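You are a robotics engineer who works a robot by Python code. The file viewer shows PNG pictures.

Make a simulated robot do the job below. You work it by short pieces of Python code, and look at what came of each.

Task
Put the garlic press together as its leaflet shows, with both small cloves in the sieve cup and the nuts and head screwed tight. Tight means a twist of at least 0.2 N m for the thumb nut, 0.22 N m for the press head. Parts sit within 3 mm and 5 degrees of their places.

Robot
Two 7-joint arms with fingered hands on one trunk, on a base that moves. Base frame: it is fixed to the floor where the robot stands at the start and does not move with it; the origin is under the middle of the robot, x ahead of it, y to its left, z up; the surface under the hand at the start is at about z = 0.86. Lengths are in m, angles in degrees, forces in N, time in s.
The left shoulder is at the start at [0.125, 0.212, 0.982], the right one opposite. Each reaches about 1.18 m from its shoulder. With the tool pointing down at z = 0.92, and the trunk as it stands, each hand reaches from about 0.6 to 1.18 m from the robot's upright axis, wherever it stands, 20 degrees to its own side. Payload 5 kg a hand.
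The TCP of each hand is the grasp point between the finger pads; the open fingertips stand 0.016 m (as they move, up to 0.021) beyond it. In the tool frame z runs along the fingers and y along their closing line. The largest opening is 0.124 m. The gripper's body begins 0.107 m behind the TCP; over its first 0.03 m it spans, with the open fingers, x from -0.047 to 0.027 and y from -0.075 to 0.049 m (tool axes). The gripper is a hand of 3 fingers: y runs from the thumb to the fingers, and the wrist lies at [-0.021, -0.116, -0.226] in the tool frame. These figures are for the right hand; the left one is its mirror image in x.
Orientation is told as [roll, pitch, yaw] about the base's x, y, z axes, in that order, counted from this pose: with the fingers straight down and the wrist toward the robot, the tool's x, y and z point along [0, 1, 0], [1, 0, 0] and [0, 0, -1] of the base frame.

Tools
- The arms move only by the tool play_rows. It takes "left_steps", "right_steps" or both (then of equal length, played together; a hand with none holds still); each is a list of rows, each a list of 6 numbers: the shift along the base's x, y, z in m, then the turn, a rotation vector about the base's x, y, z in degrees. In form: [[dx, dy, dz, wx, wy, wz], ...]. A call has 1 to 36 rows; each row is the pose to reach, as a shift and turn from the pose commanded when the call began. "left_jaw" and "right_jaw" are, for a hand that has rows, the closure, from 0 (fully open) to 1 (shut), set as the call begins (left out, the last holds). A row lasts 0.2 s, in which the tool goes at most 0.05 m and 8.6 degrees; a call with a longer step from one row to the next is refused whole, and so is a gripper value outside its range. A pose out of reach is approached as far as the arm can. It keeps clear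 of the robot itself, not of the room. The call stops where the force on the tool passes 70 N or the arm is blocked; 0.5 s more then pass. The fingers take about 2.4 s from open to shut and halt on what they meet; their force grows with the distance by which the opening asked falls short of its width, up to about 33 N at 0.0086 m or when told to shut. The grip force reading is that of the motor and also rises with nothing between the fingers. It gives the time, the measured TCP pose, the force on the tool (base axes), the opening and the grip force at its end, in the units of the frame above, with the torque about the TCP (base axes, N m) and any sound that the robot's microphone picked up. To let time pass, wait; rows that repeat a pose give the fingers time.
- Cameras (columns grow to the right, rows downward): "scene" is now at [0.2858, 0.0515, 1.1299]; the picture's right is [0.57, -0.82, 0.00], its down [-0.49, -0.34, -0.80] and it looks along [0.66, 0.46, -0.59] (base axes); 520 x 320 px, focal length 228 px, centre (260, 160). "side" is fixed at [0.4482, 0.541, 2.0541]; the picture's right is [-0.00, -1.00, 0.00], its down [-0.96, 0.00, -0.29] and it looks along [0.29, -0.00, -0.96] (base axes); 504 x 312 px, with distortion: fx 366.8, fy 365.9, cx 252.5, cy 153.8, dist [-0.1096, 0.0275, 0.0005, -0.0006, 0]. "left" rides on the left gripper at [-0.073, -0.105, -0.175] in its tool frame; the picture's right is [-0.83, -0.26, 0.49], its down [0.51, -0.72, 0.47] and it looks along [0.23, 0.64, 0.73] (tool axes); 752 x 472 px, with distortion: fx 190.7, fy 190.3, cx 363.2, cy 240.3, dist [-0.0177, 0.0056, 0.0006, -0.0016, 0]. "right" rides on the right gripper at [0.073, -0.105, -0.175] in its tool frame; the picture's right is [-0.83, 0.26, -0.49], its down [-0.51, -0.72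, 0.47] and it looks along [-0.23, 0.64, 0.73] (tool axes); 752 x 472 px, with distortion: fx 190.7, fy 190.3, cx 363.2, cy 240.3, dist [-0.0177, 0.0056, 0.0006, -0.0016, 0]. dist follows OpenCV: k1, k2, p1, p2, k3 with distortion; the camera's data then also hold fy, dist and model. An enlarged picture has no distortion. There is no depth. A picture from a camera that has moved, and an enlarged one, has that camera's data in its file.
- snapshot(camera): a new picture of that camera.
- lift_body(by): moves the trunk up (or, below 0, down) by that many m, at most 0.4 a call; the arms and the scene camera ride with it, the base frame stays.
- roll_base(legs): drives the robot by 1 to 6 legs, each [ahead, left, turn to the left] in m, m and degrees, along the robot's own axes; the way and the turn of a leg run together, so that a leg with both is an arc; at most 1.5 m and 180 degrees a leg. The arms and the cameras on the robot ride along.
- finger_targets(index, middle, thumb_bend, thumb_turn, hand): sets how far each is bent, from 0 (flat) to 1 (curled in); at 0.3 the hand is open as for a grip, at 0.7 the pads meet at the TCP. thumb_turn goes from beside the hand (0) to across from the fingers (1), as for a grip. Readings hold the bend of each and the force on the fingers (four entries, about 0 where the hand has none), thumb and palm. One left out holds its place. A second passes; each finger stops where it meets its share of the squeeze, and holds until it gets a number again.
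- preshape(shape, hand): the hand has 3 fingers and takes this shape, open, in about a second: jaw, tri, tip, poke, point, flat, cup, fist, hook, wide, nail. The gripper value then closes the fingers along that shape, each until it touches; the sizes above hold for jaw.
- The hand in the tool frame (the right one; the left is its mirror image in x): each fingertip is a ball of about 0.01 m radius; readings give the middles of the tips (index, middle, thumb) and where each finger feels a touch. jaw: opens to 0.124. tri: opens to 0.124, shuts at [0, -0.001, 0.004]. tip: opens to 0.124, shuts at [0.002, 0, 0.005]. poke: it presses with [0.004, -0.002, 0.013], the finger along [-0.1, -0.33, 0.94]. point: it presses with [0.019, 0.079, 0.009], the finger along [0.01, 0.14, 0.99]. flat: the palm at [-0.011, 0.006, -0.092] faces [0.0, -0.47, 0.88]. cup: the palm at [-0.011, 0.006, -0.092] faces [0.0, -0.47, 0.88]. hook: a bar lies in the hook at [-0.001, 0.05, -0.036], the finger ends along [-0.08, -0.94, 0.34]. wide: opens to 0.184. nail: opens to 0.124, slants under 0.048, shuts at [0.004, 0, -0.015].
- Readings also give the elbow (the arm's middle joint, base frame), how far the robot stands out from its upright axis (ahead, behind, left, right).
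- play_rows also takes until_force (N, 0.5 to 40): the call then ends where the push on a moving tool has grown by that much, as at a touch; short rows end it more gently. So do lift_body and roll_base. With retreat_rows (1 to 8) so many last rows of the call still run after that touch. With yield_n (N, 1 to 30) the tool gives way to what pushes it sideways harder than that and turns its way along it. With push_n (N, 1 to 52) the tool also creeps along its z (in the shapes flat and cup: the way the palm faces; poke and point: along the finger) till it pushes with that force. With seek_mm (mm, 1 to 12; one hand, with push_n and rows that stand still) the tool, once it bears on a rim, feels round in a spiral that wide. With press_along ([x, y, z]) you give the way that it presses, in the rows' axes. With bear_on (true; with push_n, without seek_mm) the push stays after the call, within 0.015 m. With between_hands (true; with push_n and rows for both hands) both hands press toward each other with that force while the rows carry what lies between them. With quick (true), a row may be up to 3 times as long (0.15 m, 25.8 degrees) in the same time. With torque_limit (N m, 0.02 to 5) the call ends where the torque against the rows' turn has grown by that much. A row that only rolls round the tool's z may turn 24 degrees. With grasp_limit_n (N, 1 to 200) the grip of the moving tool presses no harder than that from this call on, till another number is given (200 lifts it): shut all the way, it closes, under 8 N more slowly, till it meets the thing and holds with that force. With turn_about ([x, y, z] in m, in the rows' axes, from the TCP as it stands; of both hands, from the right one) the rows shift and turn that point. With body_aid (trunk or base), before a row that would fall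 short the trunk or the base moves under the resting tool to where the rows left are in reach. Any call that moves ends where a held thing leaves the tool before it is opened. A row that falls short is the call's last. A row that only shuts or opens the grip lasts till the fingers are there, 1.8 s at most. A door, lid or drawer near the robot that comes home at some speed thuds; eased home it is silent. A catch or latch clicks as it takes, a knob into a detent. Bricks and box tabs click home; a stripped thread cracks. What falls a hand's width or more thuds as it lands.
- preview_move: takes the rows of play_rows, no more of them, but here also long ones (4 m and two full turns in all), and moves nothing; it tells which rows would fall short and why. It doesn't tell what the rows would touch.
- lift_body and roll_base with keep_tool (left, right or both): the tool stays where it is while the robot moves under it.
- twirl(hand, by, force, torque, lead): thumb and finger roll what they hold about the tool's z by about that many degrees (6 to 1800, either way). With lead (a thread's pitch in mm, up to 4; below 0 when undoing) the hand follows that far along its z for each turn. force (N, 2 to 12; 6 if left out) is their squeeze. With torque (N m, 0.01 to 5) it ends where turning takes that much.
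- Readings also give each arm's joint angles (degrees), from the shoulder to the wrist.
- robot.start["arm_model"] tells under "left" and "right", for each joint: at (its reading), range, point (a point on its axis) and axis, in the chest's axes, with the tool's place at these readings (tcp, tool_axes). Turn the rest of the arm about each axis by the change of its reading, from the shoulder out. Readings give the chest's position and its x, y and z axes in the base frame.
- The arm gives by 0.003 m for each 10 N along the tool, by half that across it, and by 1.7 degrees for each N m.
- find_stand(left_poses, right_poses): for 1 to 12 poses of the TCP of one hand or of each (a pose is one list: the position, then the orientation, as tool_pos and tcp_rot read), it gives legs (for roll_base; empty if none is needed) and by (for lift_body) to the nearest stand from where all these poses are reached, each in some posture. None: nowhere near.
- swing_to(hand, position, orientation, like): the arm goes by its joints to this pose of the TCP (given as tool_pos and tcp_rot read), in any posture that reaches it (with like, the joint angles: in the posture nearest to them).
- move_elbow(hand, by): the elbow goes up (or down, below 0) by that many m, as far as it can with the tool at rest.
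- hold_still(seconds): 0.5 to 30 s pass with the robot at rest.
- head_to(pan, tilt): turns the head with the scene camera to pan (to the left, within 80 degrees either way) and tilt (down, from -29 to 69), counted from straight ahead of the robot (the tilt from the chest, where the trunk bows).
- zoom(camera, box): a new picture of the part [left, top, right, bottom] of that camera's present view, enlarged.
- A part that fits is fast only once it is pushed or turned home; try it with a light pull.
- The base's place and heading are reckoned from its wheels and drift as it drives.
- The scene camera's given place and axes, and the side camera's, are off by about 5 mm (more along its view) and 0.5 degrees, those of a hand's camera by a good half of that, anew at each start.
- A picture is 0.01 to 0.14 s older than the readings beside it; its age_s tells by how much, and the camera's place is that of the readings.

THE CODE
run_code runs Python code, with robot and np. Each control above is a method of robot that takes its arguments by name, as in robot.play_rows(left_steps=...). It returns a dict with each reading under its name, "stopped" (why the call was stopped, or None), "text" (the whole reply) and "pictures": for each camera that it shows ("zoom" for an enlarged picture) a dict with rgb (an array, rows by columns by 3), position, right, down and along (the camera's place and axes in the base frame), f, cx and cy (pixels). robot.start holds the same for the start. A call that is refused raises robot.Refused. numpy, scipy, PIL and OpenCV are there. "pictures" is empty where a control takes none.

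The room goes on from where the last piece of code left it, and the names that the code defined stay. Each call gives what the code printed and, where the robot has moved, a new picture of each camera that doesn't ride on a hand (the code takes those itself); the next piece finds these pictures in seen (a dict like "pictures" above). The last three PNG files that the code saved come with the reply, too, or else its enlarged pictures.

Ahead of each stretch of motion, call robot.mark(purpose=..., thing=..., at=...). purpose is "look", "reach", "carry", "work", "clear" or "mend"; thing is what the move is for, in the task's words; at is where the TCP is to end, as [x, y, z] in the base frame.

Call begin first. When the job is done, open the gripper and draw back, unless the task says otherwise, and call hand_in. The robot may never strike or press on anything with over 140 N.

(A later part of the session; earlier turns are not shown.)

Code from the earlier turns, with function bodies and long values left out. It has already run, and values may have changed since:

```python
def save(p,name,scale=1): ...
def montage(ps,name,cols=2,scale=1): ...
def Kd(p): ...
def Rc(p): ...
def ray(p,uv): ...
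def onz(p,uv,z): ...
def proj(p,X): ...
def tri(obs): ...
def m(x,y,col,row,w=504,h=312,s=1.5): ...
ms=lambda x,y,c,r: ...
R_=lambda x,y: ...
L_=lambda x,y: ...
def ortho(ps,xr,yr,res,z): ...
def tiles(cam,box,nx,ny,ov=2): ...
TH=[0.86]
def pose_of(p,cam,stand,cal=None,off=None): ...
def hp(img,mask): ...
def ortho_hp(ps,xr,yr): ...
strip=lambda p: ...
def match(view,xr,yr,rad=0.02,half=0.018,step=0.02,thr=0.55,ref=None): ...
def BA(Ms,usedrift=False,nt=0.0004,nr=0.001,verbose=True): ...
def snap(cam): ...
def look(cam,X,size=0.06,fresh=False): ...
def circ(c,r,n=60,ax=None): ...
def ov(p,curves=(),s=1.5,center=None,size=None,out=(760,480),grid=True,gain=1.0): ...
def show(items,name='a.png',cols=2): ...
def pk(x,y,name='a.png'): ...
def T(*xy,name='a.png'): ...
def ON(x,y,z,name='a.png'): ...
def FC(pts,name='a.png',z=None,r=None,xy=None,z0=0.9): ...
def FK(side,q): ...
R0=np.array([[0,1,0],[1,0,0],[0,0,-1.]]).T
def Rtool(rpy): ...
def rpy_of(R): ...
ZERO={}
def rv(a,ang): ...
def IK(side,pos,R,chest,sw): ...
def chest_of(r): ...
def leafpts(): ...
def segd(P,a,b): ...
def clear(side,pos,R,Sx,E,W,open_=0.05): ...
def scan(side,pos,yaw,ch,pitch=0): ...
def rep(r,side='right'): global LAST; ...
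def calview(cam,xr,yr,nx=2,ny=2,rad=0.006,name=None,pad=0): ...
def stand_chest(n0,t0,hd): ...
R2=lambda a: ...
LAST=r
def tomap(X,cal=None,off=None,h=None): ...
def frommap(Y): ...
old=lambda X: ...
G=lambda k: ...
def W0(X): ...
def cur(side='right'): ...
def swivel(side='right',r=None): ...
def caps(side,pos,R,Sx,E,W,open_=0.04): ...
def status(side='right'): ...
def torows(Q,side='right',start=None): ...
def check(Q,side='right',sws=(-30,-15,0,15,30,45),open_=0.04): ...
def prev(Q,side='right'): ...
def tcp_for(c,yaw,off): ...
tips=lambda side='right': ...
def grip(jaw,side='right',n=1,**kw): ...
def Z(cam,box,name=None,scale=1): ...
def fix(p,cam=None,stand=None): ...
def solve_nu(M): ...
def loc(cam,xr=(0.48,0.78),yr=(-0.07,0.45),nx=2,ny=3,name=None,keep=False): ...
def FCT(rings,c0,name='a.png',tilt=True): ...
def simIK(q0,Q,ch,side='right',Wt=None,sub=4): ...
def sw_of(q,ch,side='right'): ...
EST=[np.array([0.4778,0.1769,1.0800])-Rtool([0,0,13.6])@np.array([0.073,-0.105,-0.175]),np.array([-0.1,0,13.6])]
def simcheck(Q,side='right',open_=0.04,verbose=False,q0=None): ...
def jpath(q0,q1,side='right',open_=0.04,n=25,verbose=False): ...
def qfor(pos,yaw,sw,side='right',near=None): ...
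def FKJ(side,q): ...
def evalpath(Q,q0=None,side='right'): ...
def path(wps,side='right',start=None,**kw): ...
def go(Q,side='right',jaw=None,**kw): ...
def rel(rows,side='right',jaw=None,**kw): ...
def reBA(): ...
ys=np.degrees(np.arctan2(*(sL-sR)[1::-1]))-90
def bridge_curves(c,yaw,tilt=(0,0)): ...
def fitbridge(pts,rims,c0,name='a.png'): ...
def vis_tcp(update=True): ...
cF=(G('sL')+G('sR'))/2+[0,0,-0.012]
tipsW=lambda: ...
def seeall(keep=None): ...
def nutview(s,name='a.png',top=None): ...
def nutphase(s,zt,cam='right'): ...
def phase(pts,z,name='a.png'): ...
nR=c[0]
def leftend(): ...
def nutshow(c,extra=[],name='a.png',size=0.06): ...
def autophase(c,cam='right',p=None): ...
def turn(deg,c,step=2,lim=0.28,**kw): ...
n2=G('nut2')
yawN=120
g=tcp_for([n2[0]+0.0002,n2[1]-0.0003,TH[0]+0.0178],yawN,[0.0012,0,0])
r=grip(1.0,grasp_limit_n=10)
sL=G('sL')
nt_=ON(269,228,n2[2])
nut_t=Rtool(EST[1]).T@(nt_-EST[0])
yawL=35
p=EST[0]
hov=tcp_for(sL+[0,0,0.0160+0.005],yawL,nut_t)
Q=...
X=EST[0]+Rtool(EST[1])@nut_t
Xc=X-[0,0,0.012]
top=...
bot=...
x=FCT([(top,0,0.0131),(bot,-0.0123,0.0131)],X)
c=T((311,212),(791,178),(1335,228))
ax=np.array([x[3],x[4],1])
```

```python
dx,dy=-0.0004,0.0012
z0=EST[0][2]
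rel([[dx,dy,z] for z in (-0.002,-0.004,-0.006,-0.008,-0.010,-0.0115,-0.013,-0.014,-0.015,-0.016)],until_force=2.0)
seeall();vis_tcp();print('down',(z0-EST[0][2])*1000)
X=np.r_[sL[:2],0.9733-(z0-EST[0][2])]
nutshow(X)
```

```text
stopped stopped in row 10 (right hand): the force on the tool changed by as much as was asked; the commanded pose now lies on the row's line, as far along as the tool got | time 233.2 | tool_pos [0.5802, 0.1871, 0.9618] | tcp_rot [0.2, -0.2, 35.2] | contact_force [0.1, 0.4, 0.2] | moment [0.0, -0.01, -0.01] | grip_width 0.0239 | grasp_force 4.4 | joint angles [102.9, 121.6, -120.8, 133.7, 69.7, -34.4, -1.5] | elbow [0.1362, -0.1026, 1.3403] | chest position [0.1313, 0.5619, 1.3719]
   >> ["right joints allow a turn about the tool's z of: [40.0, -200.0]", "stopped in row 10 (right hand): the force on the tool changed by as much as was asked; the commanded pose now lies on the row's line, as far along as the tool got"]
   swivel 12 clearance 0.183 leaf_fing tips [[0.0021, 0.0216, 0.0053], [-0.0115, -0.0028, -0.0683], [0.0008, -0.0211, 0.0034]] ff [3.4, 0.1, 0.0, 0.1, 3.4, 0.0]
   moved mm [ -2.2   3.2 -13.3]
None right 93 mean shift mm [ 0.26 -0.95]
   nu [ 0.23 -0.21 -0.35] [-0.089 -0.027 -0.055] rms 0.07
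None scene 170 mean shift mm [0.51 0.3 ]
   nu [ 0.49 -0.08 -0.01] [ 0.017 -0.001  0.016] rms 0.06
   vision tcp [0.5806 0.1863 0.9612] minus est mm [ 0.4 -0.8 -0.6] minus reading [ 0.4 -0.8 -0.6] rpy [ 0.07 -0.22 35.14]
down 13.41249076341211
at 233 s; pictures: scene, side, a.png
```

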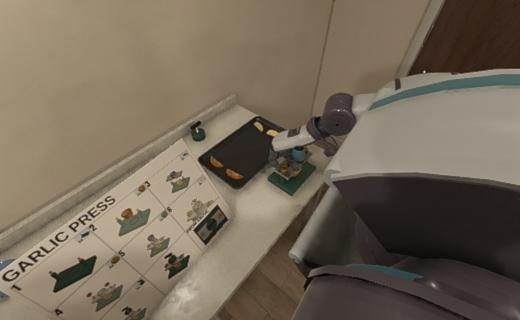

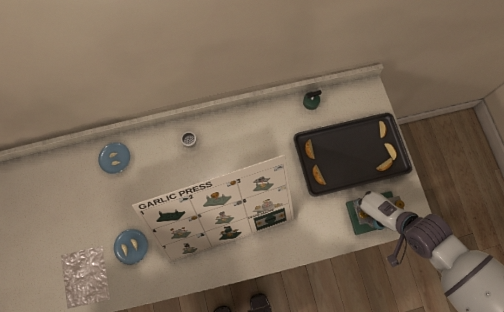

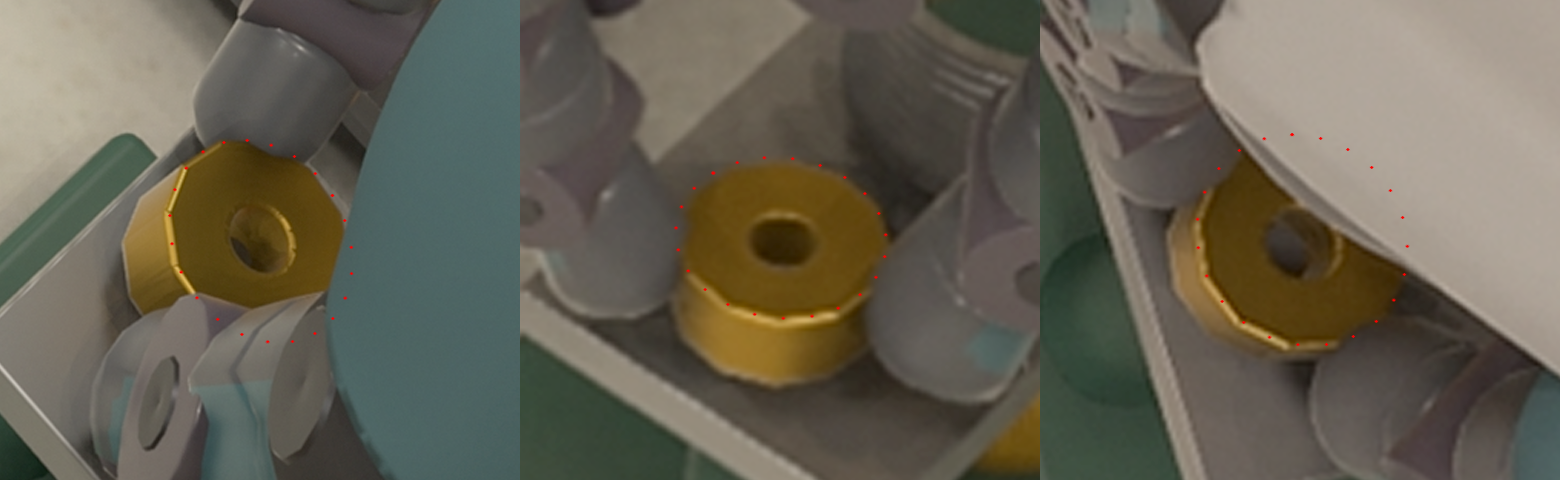

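```python
robot.mark(purpose='work',thing='second thumb nut',at=[float(a) for a in EST[0]-[0,0,0.0035]])
r=robot.twirl(hand='right',by=860,force=6,lead=1.45);rep(r);status()
seeall();vis_tcp()
nL=np.r_[sL[:2],0.9563]
nutshow(nL)
```

```text
stopped None | time 307.0 | tool_pos [0.5783, 0.1865, 0.9555] | tcp_rot [0.6, 0.1, 50.2] | contact_force [-2.1, -2.1, 2.1] | moment [-0.04, 0.06, -0.05] | grip_width 0.0333 | grasp_force 0.0 | joint angles [18.0, 117.4, -64.4, 129.4, 45.6, 6.0, 28.9] | elbow [0.341, -0.0545, 1.5602] | chest position [0.1311, 0.5619, 1.3726]
   >> ['fingers rolled: 860.0', 'strokes: 22']
   swivel 56 clearance 0.174 leaf_fing tips [[0.001, 0.0259, 0.0043], [-0.0133, -0.0041, -0.0575], [0.0017, -0.0304, 0.0035]] ff [0.0, 0.0, 0.1, 0.0, 3.3, 0.0]
None right 83 mean shift mm [0.07 0.85]
   nu [ 0.17  1.13 -0.29] [-0.023 -0.007 -0.   ] rms 0.07
None scene 153 mean shift mm [0.48 0.29]
   nu [ 0.38 -0.09 -0.17] [ 0.015 -0.011  0.015] rms 0.06
   vision tcp [0.5783 0.1869 0.9562] minus est mm [-2.4  0.6 -4.9] minus reading [-0.   0.4  0.7] rpy [ 0.6   0.12 50.26]
at 307 s; pictures: scene, side, a.png
```

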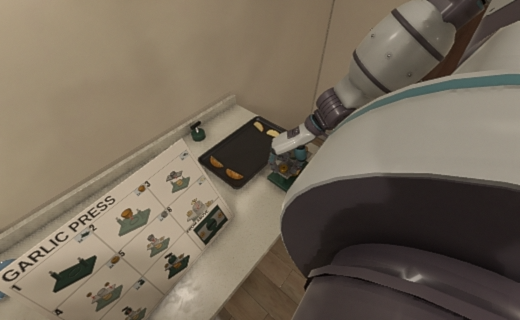

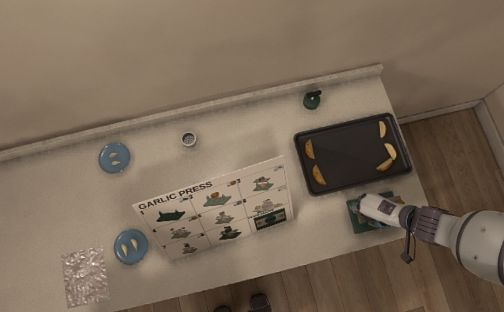

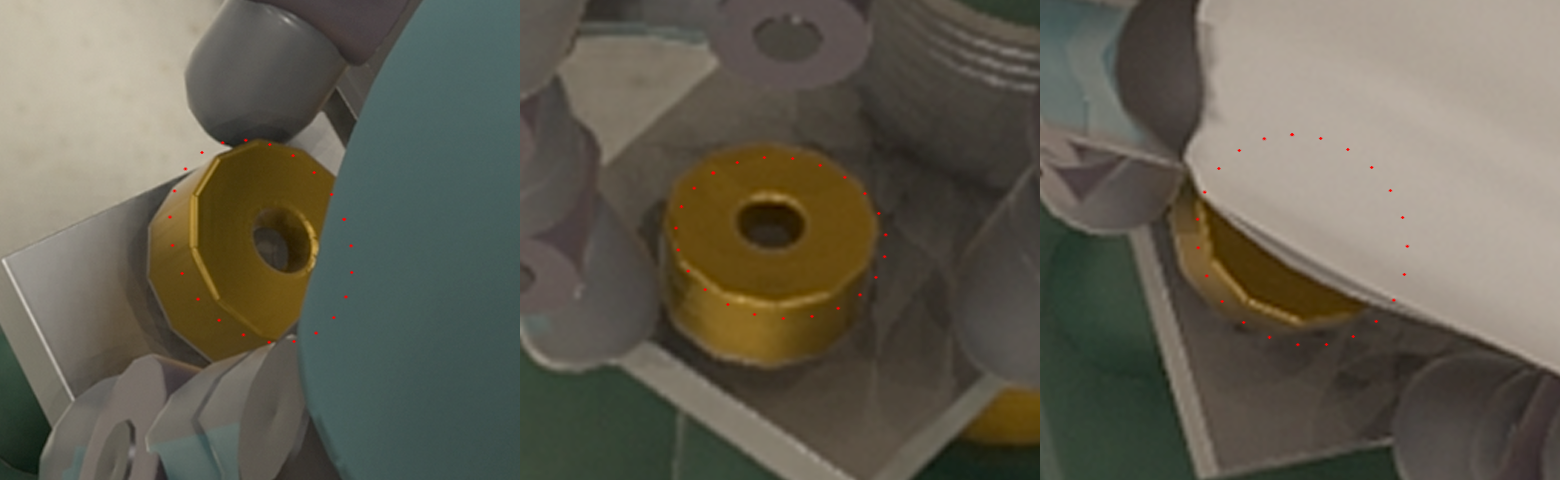

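```python
nLc=T((286,240),(772,221));print(nLc)
p=EST[0]
for ye in (35,28):
    Q=path([(p+[0,0,0.010],EST[1]),(np.r_[nLc[0][:2],p[2]+0.028],ye)],v=0.015,w=5);simcheck(Q)
robot.mark(purpose='mend',thing='second thumb nut',at=[float(a) for a in Q[-1][:3]])
go(Q)
o,E,W=IK('right',EST[0],Rtool(EST[1]),chest_of(LAST),12);by=float(E[2]-swivel()[2][2]);print(by)
if LAST['right_joint angles'][5]<-4:
    r=robot.move_elbow(hand='right',by=round(by,3));rep(r);status()
    r=robot.preshape(shape='tri',hand='right');rep(r);status()
seeall();vis_tcp()
nutshow(nLc[0],[ov(look(c,cF,0.18),bridge_curves(cF,ys)+[circ(nR,0.0131,24)],center=cF,size=0.18,out=(520,480),gain=1.3) for c in ['right','scene','side']])
```

```text
(array([0.5855, 0.1856, 0.9563]), array([0.3, 0.3]))
rows 7 sw [56, 56, 54, 50, 45, 42, 41] 
  min clear 0.156 leaf_fing row 1 margins [ 83.  27.  66.   9. 115. 105. 137.] min|q6| 1.0 max step [9. 1. 6. 1. 2. 5. 2.] end [ 46. 117. -81. 135.  47. -10.  35.]
rows 8 sw [56, 56, 53, 48, 43, 38, 36, 35] 
  min clear 0.156 leaf_fing row 1 margins [ 83.  28.  58.   7. 114.  97. 129.] min|q6| 2.0 max step [10.  1.  7.  2.  3.  6.  5.] end [ 57. 117. -89. 137.  42. -18.  43.]
stopped None | time 309.1 | tool_pos [0.5847, 0.1845, 0.9842] | tcp_rot [0.1, -0.1, 27.9] | contact_force [-0.5, -0.7, 1.0] | moment [0.01, 0.01, -0.03] | grip_width 0.0334 | grasp_force 0.1 | joint angles [56.4, 116.9, -88.8, 136.5, 40.3, -17.5, 44.9] | elbow [0.2245, -0.0964, 1.494] | chest position [0.1312, 0.5617, 1.373]
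   >> ["right joints allow a turn about the tool's z of: [30.0, -260.0]"]
   swivel 36 clearance 0.190 leaf_fing tips [[0.001, 0.0259, 0.0043], [-0.0133, -0.0041, -0.0575], [-0.0002, -0.0272, 0.0034]] ff [0.0, 0.1, 0.0, 0.1, 0.0, 0.0]
   reading - est mm [-0.8 -1.1 -0. ]
-0.1436724567648069
stopped None | time 311.6 | tool_pos [0.585, 0.1851, 0.9832] | tcp_rot [-0.1, -0.1, 28.0] | contact_force [0.0, -0.3, 0.1] | moment [-0.01, -0.01, 0.01] | grip_width 0.0334 | grasp_force 0.0 | joint angles [98.3, 121.4, -115.4, 136.4, 61.9, -35.2, 13.7] | elbow [0.1377, -0.1036, 1.359] | chest position [0.1315, 0.562, 1.3729]
   swivel 13 clearance 0.189 leaf_fing tips [[0.001, 0.0259, 0.0043], [-0.0133, -0.0041, -0.0575], [-0.0002, -0.0272, 0.0034]] ff [0.0, 0.1, 0.0, 0.1, 0.0, 0.1]
stopped None | time 312.5 | tool_pos [0.585, 0.1851, 0.9833] | tcp_rot [-0.1, -0.1, 28.0] | contact_force [0.6, -0.1, -0.5] | moment [-0.03, 0.02, 0.01] | grip_width 0.1205 | grasp_force 0.1 | joint angles [98.3, 121.3, -115.4, 136.4, 61.9, -35.2, 13.7] | elbow [0.1377, -0.1036, 1.359] | chest position [0.1313, 0.5619, 1.373]
   swivel 13 clearance 0.169 leaf_fing tips [[0.0113, 0.0703, 0.0036], [-0.0144, 0.0666, 0.005], [0.0011, -0.0711, 0.0029]] ff [0.0, 0.0, 0.0, 0.0, 0.0, 0.1]
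None right 97 mean shift mm [1.93 0.19]
   nu [ 0.9  -0.13 -0.15] [ 0.037 -0.175  0.018] rms 0.08
None scene 168 mean shift mm [0.44 0.35]
   nu [ 0.43  0.01 -0.06] [ 0.014 -0.002  0.014] rms 0.07
   vision tcp [0.5859 0.1856 0.9837] minus est mm [ 0.3  0.  -0.5] minus reading [0.9 0.5 0.4] rpy [-0.09 -0.09 28.01]
at 313 s; pictures: scene, side, a.png
```

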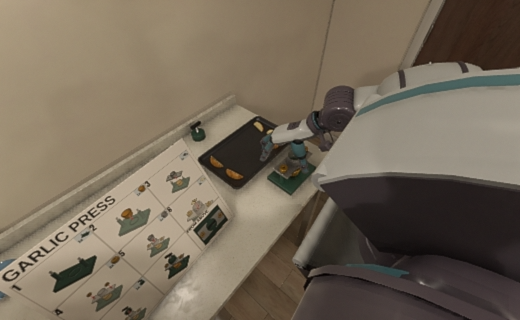

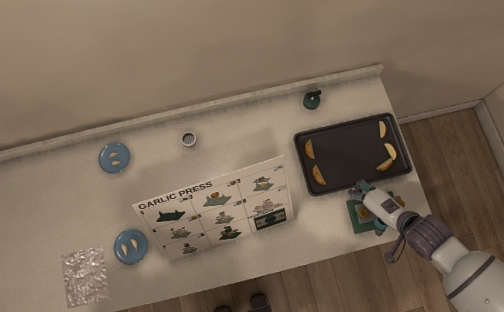

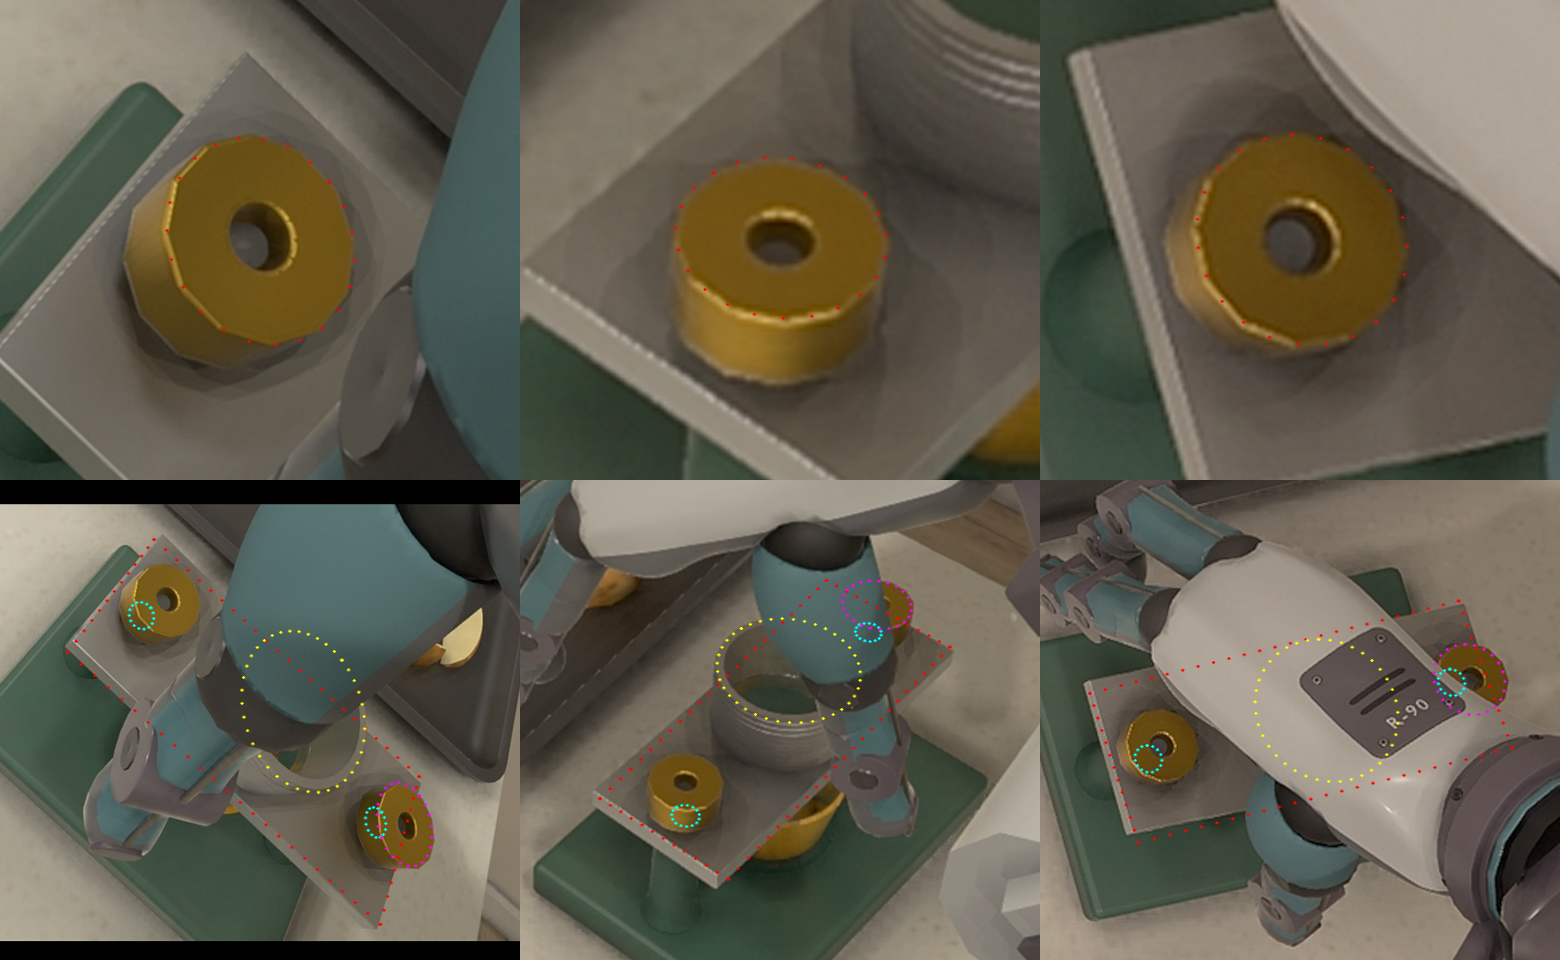

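```python
c=T((263,236),(781,238),(1303,237));print(c);nL=c[0];autophase(nL)
yawT=35
g=tcp_for([nL[0],nL[1],0.9582],yawT,[0,-0.0005,0])
robot.mark(purpose='reach',thing='second thumb nut',at=[float(a) for a in g])
Q=path([(g+[0,0,0.018],yawT),(g,yawT)],v=0.004,w=2);print(len(Q))
go(Q,jaw=0.68)
robot.mark(purpose='work',thing='second thumb nut',at=[float(a) for a in g])
r=grip(1.0,n=2,grasp_limit_n=28);print(r.get('right_touch'))
loc('right');vis_tcp(False);autophase(nL)
turn(18,EST[0]+Rtool(EST[1])@[0,-0.0005,0],lim=0.30)
seeall();vis_tcp(False);autophase(nL)
nutshow(nL)
```

```text
(array([0.5857, 0.1855, 0.9562]), array([0.25, 0.29, 0.23]))
   flats at 8.4 centre shift [0.02 0.  ] apothem 12.61 score -0.57
11
stopped None | time 315.2 | tool_pos [0.5864, 0.1854, 0.9577] | tcp_rot [0.2, 0.0, 35.0] | contact_force [0.5, -0.4, 0.3] | moment [-0.01, -0.01, 0.0] | grip_width 0.0407 | grasp_force 0.1 | joint angles [94.7, 118.5, -116.1, 133.0, 68.8, -29.7, 2.2] | elbow [0.1626, -0.1099, 1.3668] | chest position [0.1312, 0.5622, 1.3731]
   >> ["right joints allow a turn about the tool's z of: [50.0, -200.0]"]
   swivel 18 clearance 0.178 leaf_fing tips [[0.0124, 0.0296, 0.0048], [-0.0125, 0.0301, 0.0051], [0.001, -0.0309, 0.0034]] ff [0.0, 0.0, 0.0, 0.0, 0.1, 0.0]
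   reading - est mm [ 0.3 -0.4 -0.5]
stopped None | time 316.9 | tool_pos [0.5858, 0.1858, 0.9583] | tcp_rot [0.5, 0.1, 35.3] | contact_force [-1.2, 0.3, -0.2] | moment [0.01, 0.01, 0.1] | grip_width 0.0172 | grasp_force 28.1 | joint angles [94.7, 118.5, -116.1, 133.0, 68.9, -29.6, 2.0] | elbow [0.1626, -0.1099, 1.3668] | chest position [0.1311, 0.562, 1.3731]
   >> ["right joints allow a turn about the tool's z of: [50.0, -200.0]"]
   swivel 18 clearance 0.185 leaf_fing tips [[0.0124, 0.0151, 0.0046], [-0.0116, 0.0146, 0.0036], [-0.0002, -0.0198, 0.0032]] ff [12.8, 14.4, 0.1, 0.1, 23.0, 0.0]
[[0.0071, 0.0104, 0.0041], [-0.0081, 0.0096, 0.0054], [0.0008, -0.0134, 0.0025]]
None right 91 mean shift mm [-0.58  0.21]
   nu [-0.77  0.26  0.51] [-0.034 -0.    -0.004] rms 0.08
   vision tcp [0.5854 0.1858 0.9582] minus est mm [-0.7 -0.   0. ] minus reading [-0.4 -0.  -0.1] rpy [ 0.26  0.09 35.17]
   flats at 8.5 centre shift [0.02 0.23] apothem 12.4 score -0.444
stopped None | time 319.2 | tool_pos [0.5854, 0.1862, 0.9572] | tcp_rot [0.3, 0.0, 17.4] | contact_force [-4.1, 2.1, -0.2] | moment [0.01, 0.03, 0.24] | grip_width 0.015 | grasp_force 27.7 | joint angles [106.2, 122.2, -125.0, 137.4, 46.4, -40.0, 31.8] | elbow [0.1314, -0.102, 1.3228] | chest position [0.13, 0.5617, 1.3729]
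   >> ["right joints allow a turn about the tool's z of: [30.0, -220.0]"]
   swivel 10 clearance 0.190 leaf_fing tips [[0.0124, 0.0151, 0.0046], [-0.0133, 0.0153, 0.0042], [-0.0019, -0.0213, 0.0036]] ff [13.9, 10.5, 0.0, 0.1, 25.2, 0.1]
   moved mm [-0.4  0.4 -1.1]
   torque on the tool about the axis 0.242 touch [[0.0073, 0.011, 0.0032], [-0.0098, 0.0092, 0.0042], [0.0001, -0.0126, 0.0029]]
None right 95 mean shift mm [0.74 0.5 ]
   nu [0.62 0.03 0.13] [ 0.048 -0.022  0.086] rms 0.06
None scene 174 mean shift mm [0.36 0.33]
   nu [ 0.31 -0.12 -0.03] [ 0.022 -0.004  0.016] rms 0.06
   vision tcp [0.5853 0.1863 0.9584] minus est mm [-0.8  0.7  0.2] minus reading [-0.1  0.1  1.2] rpy [ 0.32 -0.   17.37]
   flats at 25.3 centre shift [-0.04  0.23] apothem 12.4 score -0.449
at 319 s; pictures: scene, side, a.png
```

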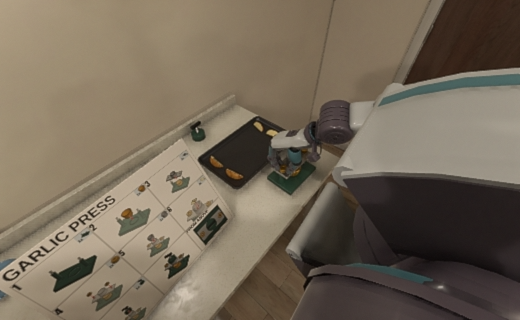

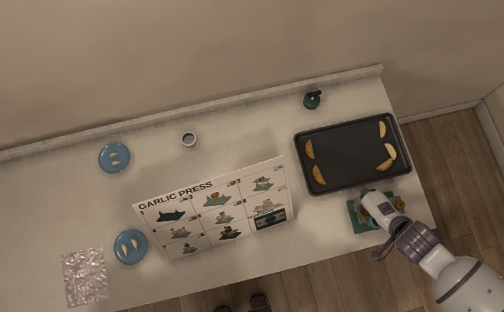

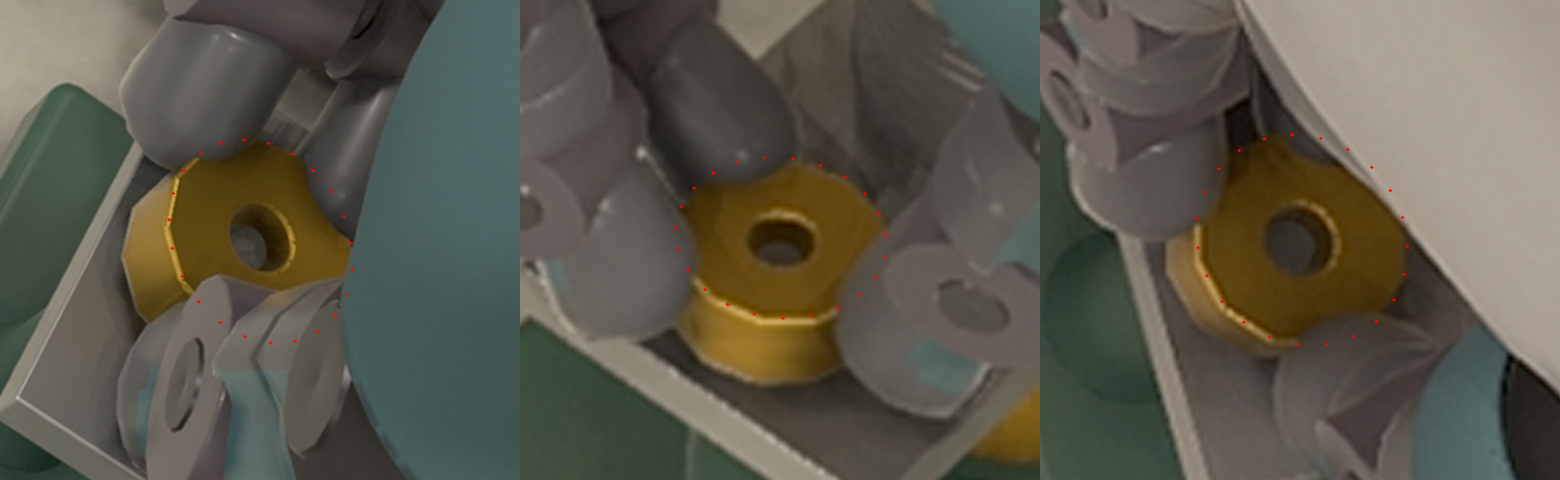

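```python
turn(8,EST[0]+Rtool(EST[1])@[0,-0.0005,0],step=1.2,lim=0.10)
loc('right');autophase(nL)
show([ov(look('right',nL,0.1),center=nL,size=0.1,out=(520,400),gain=1.3)],'a.png',1)
```

```text
stopped None | time 321.0 | tool_pos [0.5853, 0.1859, 0.9571] | tcp_rot [0.2, -0.2, 9.2] | contact_force [-3.8, 1.2, 0.1] | moment [0.03, 0.0, 0.25] | grip_width 0.015 | grasp_force 28.0 | joint angles [111.5, 124.3, -127.9, 139.6, 39.6, -46.3, 41.3] | elbow [0.1205, -0.0971, 1.2979] | chest position [0.134, 0.5629, 1.3714]
   >> ["right joints allow a turn about the tool's z of: [20.0, -220.0]"]
   swivel 7 clearance 0.193 leaf_fing tips [[0.0119, 0.0152, 0.0044], [-0.0136, 0.015, 0.0036], [-0.0008, -0.0195, 0.0027]] ff [16.2, 11.3, 0.0, 0.1, 27.6, 0.1]
   moved mm [-0.1 -0.3 -0.1]
   torque on the tool about the axis 0.251 touch [[0.0078, 0.0113, 0.0056], [-0.0098, 0.0095, 0.0042], [0.0014, -0.0131, 0.0026]]
None right 91 mean shift mm [-0.3  -0.86]
   nu [-0.25 -0.81 -0.24] [-0.023 -0.016  0.06 ] rms 0.06
   flats at 15.3 centre shift [-0.09  0.29] apothem 12.35 score -0.443
at 321 s; pictures: scene, side, a.png
```

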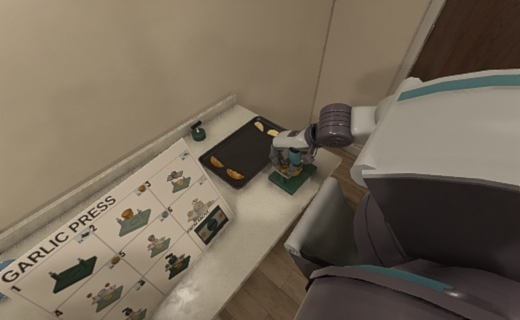

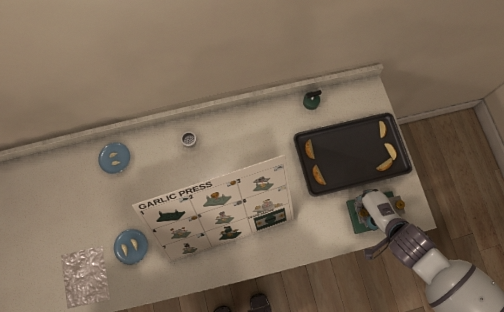

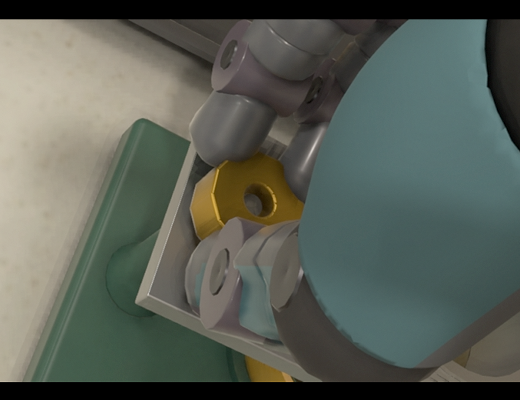

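```python
vis_tcp()
grip(0.72)
yawT=42;g=tcp_for([nL[0],nL[1],0.9582],yawT,[0,-0.0005,0])
go(path([(g,yawT)],w=7))
r=grip(1.0,n=1,grasp_limit_n=28)
loc('right');vis_tcp(False);autophase(nL)
m0=r['right_moment'][2]
turn(28,EST[0]+Rtool(EST[1])@[0,-0.0005,0],lim=float(np.clip(0.34-m0,0.2,0.36)))
seeall();vis_tcp(False);autophase(nL)
show([ov(look(c,cF,0.18),[circ(nL,0.0131,24),circ(nR,0.0131,24)],center=cF,size=0.18,out=(520,480),gain=1.3) for c in ['right','scene','side']],'a.png',3)
```

```text
vision tcp [0.5852 0.186  0.9584] minus est mm [-1.   0.4  0.2] minus reading [-0.1  0.1  1.3] rpy [ 0.18 -0.07  9.41]
stopped None | time 322.5 | tool_pos [0.5865, 0.1854, 0.9584] | tcp_rot [0.1, 0.0, 8.8] | contact_force [-0.5, 0.3, 0.1] | moment [-0.01, 0.01, -0.02] | grip_width 0.0355 | grasp_force 0.1 | joint angles [111.7, 124.3, -128.1, 139.7, 39.3, -46.8, 41.9] | elbow [0.1247, -0.0969, 1.2951] | chest position [0.1342, 0.5629, 1.3714]
   >> ["right joints allow a turn about the tool's z of: [20.0, -220.0]"]
   swivel 6 clearance 0.192 leaf_fing tips [[0.012, 0.0267, 0.0047], [-0.0128, 0.0266, 0.0055], [-0.0003, -0.0291, 0.0036]] ff [0.1, 0.1, 0.0, 0.0, 0.1, 0.0]
stopped None | time 324.4 | tool_pos [0.5866, 0.183, 0.9591] | tcp_rot [0.1, 0.0, 41.7] | contact_force [0.7, -0.6, 0.3] | moment [0.03, -0.01, 0.0] | grip_width 0.0362 | grasp_force 0.1 | joint angles [89.9, 116.8, -112.4, 131.2, 79.4, -27.5, -11.3] | elbow [0.1788, -0.1073, 1.3859] | chest position [0.131, 0.5619, 1.3731]
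   >> ["right joints allow a turn about the tool's z of: [60.0, -190.0]"]
   swivel 20 clearance 0.179 leaf_fing tips [[0.012, 0.0267, 0.0047], [-0.0128, 0.0266, 0.0055], [0.0, -0.0282, 0.0033]] ff [0.1, 0.0, 0.0, 0.0, 0.0, 0.1]
   reading - est mm [ 0.5 -2.9  0.9]
stopped None | time 325.9 | tool_pos [0.5864, 0.183, 0.9586] | tcp_rot [0.2, 0.1, 41.5] | contact_force [0.6, -0.4, 0.2] | moment [0.03, -0.05, -0.04] | grip_width 0.0207 | grasp_force 19.8 | joint angles [89.9, 116.8, -112.5, 131.2, 79.3, -27.5, -11.1] | elbow [0.178, -0.1117, 1.3842] | chest position [0.1309, 0.5618, 1.373]
   >> ["right joints allow a turn about the tool's z of: [60.0, -190.0]"]
   swivel 20 clearance 0.185 leaf_fing tips [[0.0115, 0.0168, 0.0043], [-0.0122, 0.0163, 0.0039], [0.0001, -0.0219, 0.0025]] ff [7.9, 7.8, 0.0, 0.0, 15.1, 0.1]
None right 93 mean shift mm [0.71 1.53]
   nu [ 1.25  1.73 -0.34] [-0.041  0.034  0.106] rms 0.08
   vision tcp [0.5868 0.1851 0.958 ] minus est mm [ 0.8 -0.8 -0.2] minus reading [ 0.4  2.1 -0.6] rpy [ 0.18  0.12 41.49]
   flats at 15.2 centre shift [ 0.13 -0.06] apothem 12.68 score -0.503
stopped None | time 329.8 | tool_pos [0.5865, 0.1859, 0.9567] | tcp_rot [0.2, 0.2, 13.9] | contact_force [-3.5, 4.2, -0.1] | moment [0.03, 0.0, 0.31] | grip_width 0.0156 | grasp_force 28.4 | joint angles [107.1, 122.3, -125.7, 138.1, 43.0, -42.1, 36.9] | elbow [0.1306, -0.0986, 1.3209] | chest position [0.1305, 0.5626, 1.3729]
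   >> ["right joints allow a turn about the tool's z of: [30.0, -220.0]"]
   swivel 10 clearance 0.191 leaf_fing tips [[0.0122, 0.0132, 0.0035], [-0.0135, 0.0151, 0.0038], [-0.0021, -0.0198, 0.0019]] ff [19.6, 11.5, 0.0, 0.0, 24.4, 0.0]
   moved mm [ 0.1  2.9 -1.9]
   torque on the tool about the axis 0.315 touch [[0.0072, 0.009, 0.0038], [-0.0076, 0.0097, 0.0045], [-0.0011, -0.0129, 0.002]]
None right 93 mean shift mm [0.96 0.63]
   nu [0.25 0.15 0.61] [ 0.058 -0.082  0.014] rms 0.07
None scene 173 mean shift mm [0.32 0.25]
   nu [ 0.34 -0.18  0.02] [0.02  0.002 0.017] rms 0.07
   vision tcp [0.5857 0.1861 0.958 ] minus est mm [-0.4  0.5 -0.2] minus reading [-0.8  0.2  1.3] rpy [ 0.19  0.22 14.04]
   flats at 12.6 centre shift [-0.02 -0.03] apothem 12.63 score -0.455
at 330 s; pictures: scene, side, a.png
```

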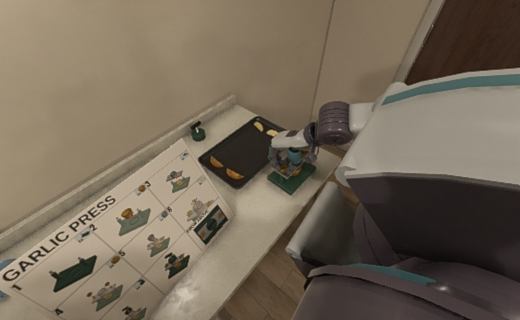

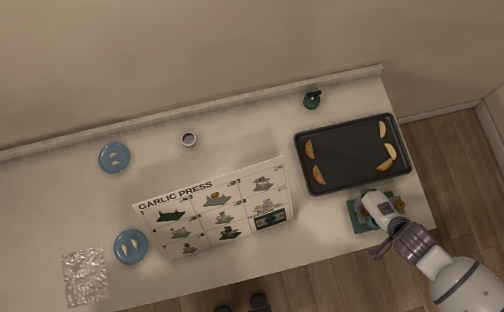

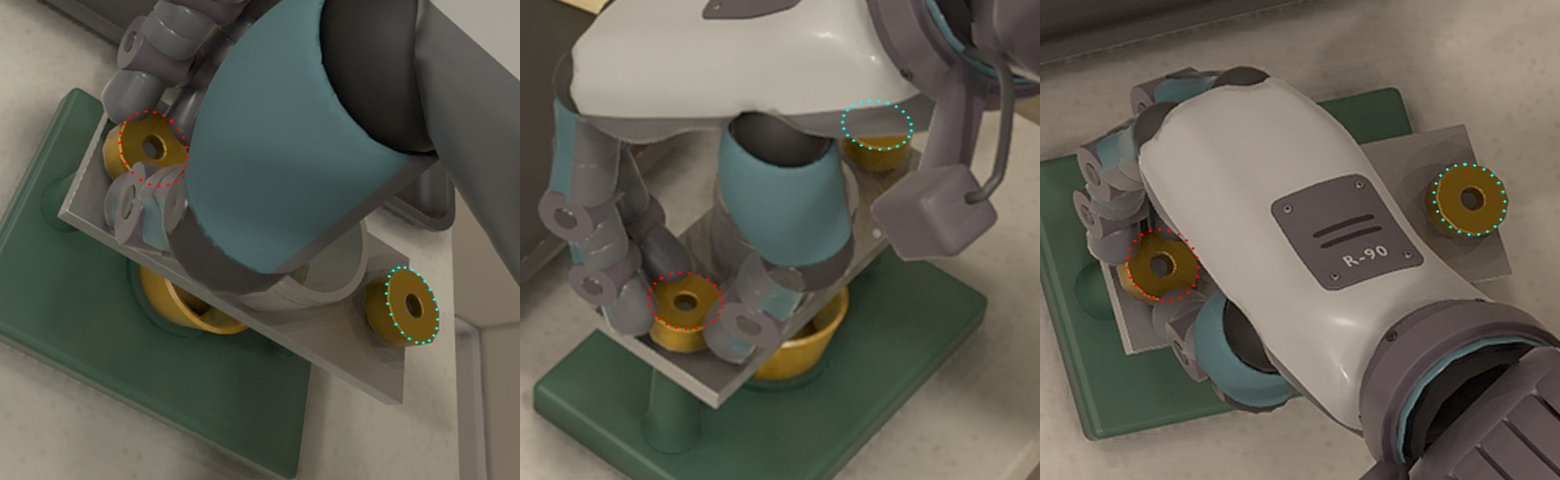

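```python
turn(4,EST[0]+Rtool(EST[1])@[0,-0.0005,0],step=1,lim=0.12)
loc('right');autophase(nL)
show([ov(look('right',nL,0.06),center=nL,size=0.06,out=(400,300),gain=1.3)],'a.png',1)
```

```text
stopped None | time 331.0 | tool_pos [0.5864, 0.186, 0.9568] | tcp_rot [-0.2, 0.4, 10.2] | contact_force [-2.3, 4.9, -0.5] | moment [0.05, 0.02, 0.34] | grip_width 0.0155 | grasp_force 28.4 | joint angles [109.2, 122.8, -127.3, 139.1, 39.5, -45.3, 42.0] | elbow [0.1286, -0.0996, 1.3092] | chest position [0.1307, 0.5629, 1.373]
   >> ["right joints allow a turn about the tool's z of: [30.0, -30.0]"]
   swivel 8 clearance 0.192 leaf_fing tips [[0.0122, 0.0132, 0.0035], [-0.0143, 0.0136, 0.0044], [0.0005, -0.0198, 0.003]] ff [19.4, 11.3, 0.0, 0.0, 24.2, 0.1]
   moved mm [-0.1  0.1  0.1]
   torque on the tool about the axis 0.345 touch [[0.0066, 0.0091, 0.005], [-0.0091, 0.0087, 0.004], [0.0, -0.0131, 0.0029]]
None right 90 mean shift mm [-0.72  0.57]
   nu [ 0.1   0.58 -1.11] [ 0.041  0.081 -0.039] rms 0.05
   flats at 10.4 centre shift [0.05 0.58] apothem 12.15 score -0.421
at 331 s; pictures: scene, side, a.png
```

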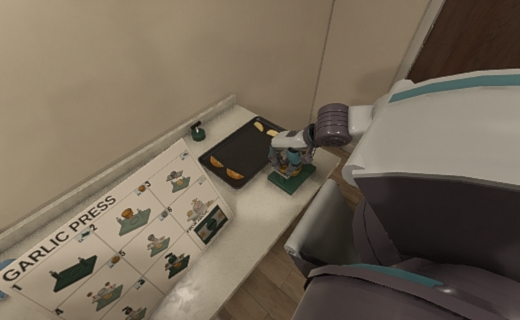

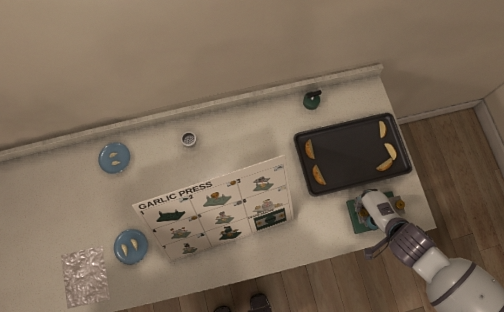

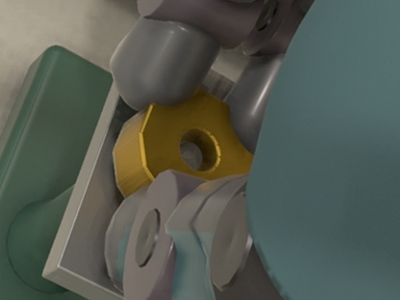

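```python
robot.mark(purpose='clear',thing='second thumb nut',at=[float(a) for a in EST[0]+[0,0,0.05]])
grip(0.70)
loc('right');vis_tcp();autophase(nL)
sv=G('sieve');print(sv,sv[2]-TH[0]);p=EST[0];best=[]
for yawS in (108,):
  hov=np.r_[sv[:2],TH[0]+0.085]
  for a,y1 in (([0.70,0.22,1.04],18),([0.70,0.22,1.04],35),([0.70,0.2,1.05],50),([0.68,0.25,1.05],20)):
    for y2 in (70,85):
        Q=path([(p+[0.003,0,0.05],EST[1]+[0,0,2]),(a,y1),([0.875,0.40,1.08],y2),(hov+[0.015,-0.06,0.10],yawS-4),(hov,yawS)]);e=evalpath(Q);best.append((round(e['sw']),round(e['cl'],3),round(e['mg']),round(e['q6']),round(e['st']),e['n'],a,y1,y2))
for b in sorted(best)[::-1]:print(b)
for yw in (100,108,114): check([np.r_[sv[:2],0.894,0,0,yw]],sws=(10,15,20),open_=0.035)
show([ov(look('right',nL,0.06),center=nL,size=0.06,out=(400,300),gain=1.3)],'a.png',1)
```

```text
stopped None | time 333.3 | tool_pos [0.5862, 0.1862, 0.9567] | tcp_rot [-0.1, 0.3, 10.7] | contact_force [-0.5, 0.1, 0.9] | moment [0.01, -0.03, 0.01] | grip_width 0.0395 | grasp_force 0.1 | joint angles [108.9, 122.7, -127.1, 139.1, 39.7, -44.9, 41.6] | elbow [0.1302, -0.1012, 1.3084] | chest position [0.1306, 0.5627, 1.3725]
   >> ["right joints allow a turn about the tool's z of: [20.0, -30.0]"]
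   swivel 8 clearance 0.190 leaf_fing tips [[0.0117, 0.0291, 0.0049], [-0.0133, 0.0289, 0.004], [-0.0005, -0.0305, 0.0029]] ff [0.1, 0.0, 0.1, 0.0, 0.0, 0.0]
None right 91 mean shift mm [1.19 0.38]
   nu [1.25 0.33 0.1 ] [ 0.015  0.02  -0.026] rms 0.06
   vision tcp [0.5853 0.1865 0.9579] minus est mm [-0.9  0.9 -0.3] minus reading [-0.9  0.3  1.2] rpy [ 0.01  0.21 10.69]
   flats at 8.6 centre shift [0.11 0.01] apothem 12.69 score -0.561
[0.848  0.7367 0.893 ] 0.03267857469700863
(12, np.float64(0.044), 3, 44, 12, 26, [0.68, 0.25, 1.05], 20, 85)
(12, np.float64(0.044), 3, 44, 11, 26, [0.7, 0.22, 1.04], 18, 85)
(10, np.float64(0.044), 3, 44, 12, 24, [0.68, 0.25, 1.05], 20, 70)
(10, np.float64(0.044), 3, 44, 11, 24, [0.7, 0.22, 1.04], 18, 70)
(10, np.float64(0.044), 3, 42, 10, 24, [0.7, 0.22, 1.04], 35, 85)
(8, np.float64(0.044), 3, 41, 13, 25, [0.7, 0.2, 1.05], 50, 85)
(7, np.float64(0.044), 3, 42, 10, 23, [0.7, 0.22, 1.04], 35, 70)
(6, np.float64(0.044), 3, 41, 13, 25, [0.7, 0.2, 1.05], 50, 70)
  sw 10 min clear 0.025 leaf_barrel at row 1/1; end 0.025; rows w/o IK 0
  sw 15 min clear 0.036 leaf_barrel at row 1/1; end 0.036; rows w/o IK 0
  sw 20 min clear 0.046 leaf_barrel at row 1/1; end 0.046; rows w/o IK 0
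  sw 10 min clear 0.029 leaf_barrel at row 1/1; end 0.029; rows w/o IK 0
  sw 15 min clear 0.040 leaf_barrel at row 1/1; end 0.040; rows w/o IK 0
  sw 20 min clear 0.045 wall_fore at row 1/1; end 0.045; rows w/o IK 0
  sw 10 min clear 0.032 leaf_barrel at row 1/1; end 0.032; rows w/o IK 0
  sw 15 min clear 0.033 wall_fore at row 1/1; end 0.033; rows w/o IK 0
  sw 20 min clear 0.033 wall_fore at row 1/1; end 0.033; rows w/o IK 0
at 333 s; pictures: scene, side, a.png
```

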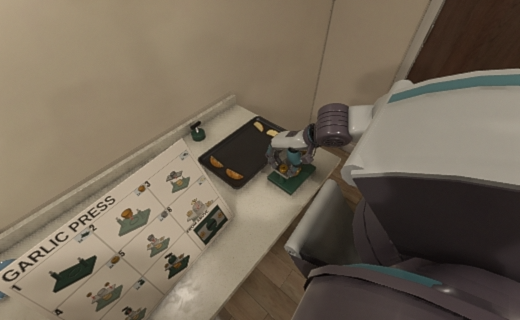

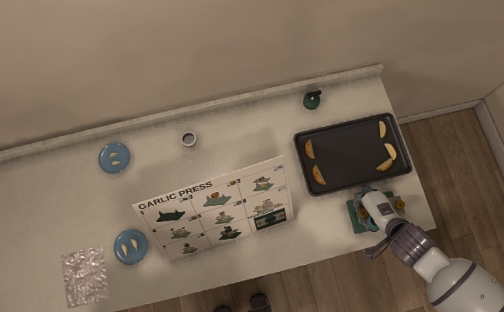

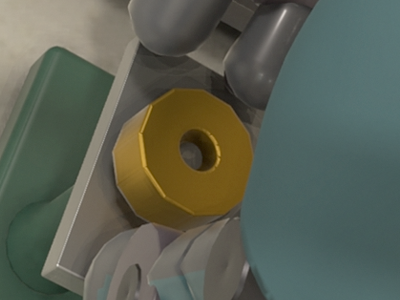

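```python
for k in ['c1tip','c1root','c2tip','c2root']: print(k,G(k))
c2=(G('c2tip')+G('c2root'))/2;c1=(G('c1tip')+G('c1root'))/2
ch=chest_of(LAST)
def tab(side,pos,yaws,sws,open_=0.02):
    Sx=ch[1]@ZERO[side]['pts'][1]+ch[0]
    for yw in yaws:
        s=''
        for sw in sws:
            R=Rtool([0,0,yw] if np.isscalar(yw) else yw);o,E,W=IK(side,pos,R,ch,sw)
            if E is None: s+='   --       ';continue
            c=clear(side,pos,R,Sx,E,W,open_); q=[q for m_,q in o if q[5]<0]
            s+=' %5.3f%-4s%s'%(c[0],c[1][5:8],'%3d'%q[0][5] if q else '  x')
        print(side,yw,s)
sws=(10,20,30,40,50);print(sws)
tab('right',np.r_[c2[:2],0.87],(17,30,45,60,75,100),sws)
tab('right',np.r_[c1[:2],0.87],(30,45,60,75,100),sws)
sws=(-30,-15,0,15,30);print(sws)
tab('left',np.r_[c2[:2],0.87],(17,30),sws)
tab('left',np.r_[0.597,0.128,0.99],(-40,-60,-80),sws)
print(robot.find_stand(left_poses=[[0.597,0.128,0.99,0,0,-70]])['text'],swivel('left')[0])
```

```text
c1tip [0.8071 0.9853 0.8672]
c1root [0.7924 1.0104 0.8676]
c2tip [0.7737 0.9726 0.8672]
c2root [0.7654 1.0002 0.8674]
(10, 20, 30, 40, 50)
right 17  -0.011bar -64 -0.002bar -60 0.005bar -55 0.010bar -49 0.014bar -44
right 30  -0.008bar -56 0.003bar -51 0.010bar -46 0.015bar -41 0.019bar -36
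right 45  -0.002bar -46 0.011bar -41 0.019bar -36 0.024bar -30 0.028bar -25
right 60  0.006bar -37 0.021bar -31 0.031bar -26 0.037bar -20 0.041bar -14
right 75  0.013bar -31 0.031bar -25 0.043bar -19 0.051bar -13 0.055bar  -7
right 100  0.027bar -37 0.042bar -32 0.056bar -28 0.066bar -25 0.073bar   x
right 30  0.004bar -53 0.018bar -48 0.027bar -44 0.032bar -39 0.035bar -33
right 45  0.009bar -43 0.025bar -38 0.035bar -33 0.041bar -28 0.045bar -23
right 60  0.015bar -35 0.032bar -30 0.044bar -24 0.052bar -18 0.057bar -13
right 75  0.022bar -31 0.038bar -25 0.052bar -20 0.062bar -15 0.068bar -10
right 100  0.036bar -40 0.048bar -36 0.049for -33 0.049for -31 0.049for   x
(-30, -15, 0, 15, 30)
left 17  0.088cam -67 0.088cam -61 0.088cam -54 0.088cam -47 0.088cam -40
left 30  0.081for -74 0.082for -69 0.082for -64 0.082for -57 0.082for -50
left -40  0.079upp   x 0.086upp   x 0.131upp   x 0.172bar   x 0.198bar   x
left -60  0.071upp   x 0.079upp   x 0.125upp   x 0.153bar   x 0.171bar   x
left -80  0.070upp   x 0.079upp   x 0.112bar   x 0.131bar   x 0.148bar   x
legs: []
by: 0.0 -17.62373835843557
at 333 s; pictures: scene, side
```

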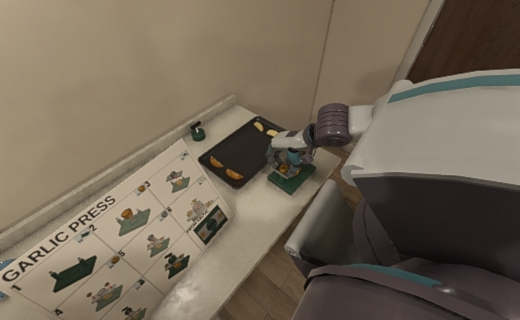

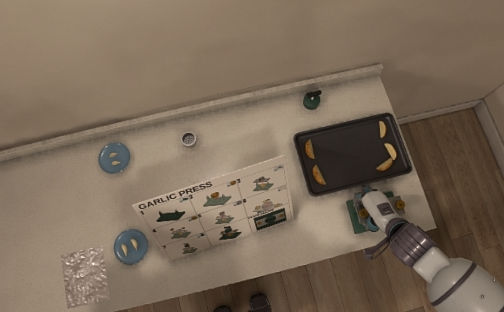

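```python
def Rt2(yaw,pitch=0,roll=0): return rv([0,0,1],np.radians(yaw))@rv([0,1,0],np.radians(pitch))@rv([1,0,0],np.radians(roll))@R0
Sx=ch[1]@ZERO['left']['pts'][1]+ch[0]
for yw in (-50,-70,-90):
  for pt in (0,-20):
    R=Rt2(yw,pt);s=''
    for sw in range(-90,61,15):
        o,E,W=IK('left',[0.597,0.128,0.99],R,ch,sw)
        s+=' %d:%.2f/%d'%(sw,clear('left',[0.597,0.128,0.99],R,Sx,E,W)[0],max(m_ for m_,q in o)) if o else ''
    print(yw,pt,s)
print('right, c2')
for yw in (20,35,50):
    for rl,pt in ((0,0),(-15,0),(-30,0),(0,5),(0,10),(-15,5)):
        tab('right',np.r_[c2[:2],0.858],[rpy_of(Rt2(yw,pt,rl)).round(0)],(20,30,40))
```

```text
-50 0 
-50 -20  -75:0.15/2 -60:0.10/5 -45:0.06/6 -30:0.05/6 -15:0.05/5 0:0.09/2
-70 0  -30:0.07/0
-70 -20  -75:0.12/2 -60:0.09/6 -45:0.06/8 -30:0.04/9 -15:0.04/8 0:0.08/6 15:0.11/2
-90 0 
-90 -20  -60:0.07/3 -45:0.05/6 -30:0.04/7 -15:0.05/7 0:0.06/5 15:0.07/2
right, c2
right [ 0.  0. 20.]  -0.007bar -57 -0.000bar -52 0.004bar -47
right [-15.   0.  20.]  -0.012bar -69 -0.006bar -64 0.001bar -59
right [-30.   0.  20.]  -0.027bar -79 -0.014bar -75 -0.002bar -71
right [ 0.  5. 20.]  0.008bar -56 0.015bar -51 0.020bar -45
right [ 0. 10. 20.]  0.021bar -55 0.029bar -50 0.034bar -44
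right [-15.   5.  20.]  0.001bar -68 0.008bar -63 0.014bar -58
right [ 0.  0. 35.]  -0.000bar -47 0.007bar -42 0.012bar -37
right [-15.   0.  35.]  -0.012bar -60 -0.007bar -56 -0.003bar -51
right [-30.   0.  35.]  -0.033bar -72 -0.024bar -68 -0.013bar -63
right [ 0.  5. 35.]  0.013bar -47 0.021bar -42 0.026bar -36
right [-0. 10. 35.]  0.025bar -48 0.034bar -42 0.040bar -37
right [-15.   5.  35.]  0.001bar -60 0.008bar -55 0.012bar -50
right [ 0.  0. 50.]  0.008bar -37 0.017bar -32 0.023bar -27
right [-15.   0.  50.]  -0.009bar -51 -0.003bar -46 0.002bar -41
right [-30.   0.  50.]  -0.035bar -63 -0.031bar -59 -0.025bar -55
right [ 0.  5. 50.]  0.020bar -39 0.030bar -33 0.036bar -27
right [ 0. 10. 50.]  0.030bar -41 0.040bar -36 0.047bar -30
right [-15.   5.  50.]  0.003bar -51 0.010bar -46 0.015bar -41
at 333 s; pictures: none, as the robot has not moved
```

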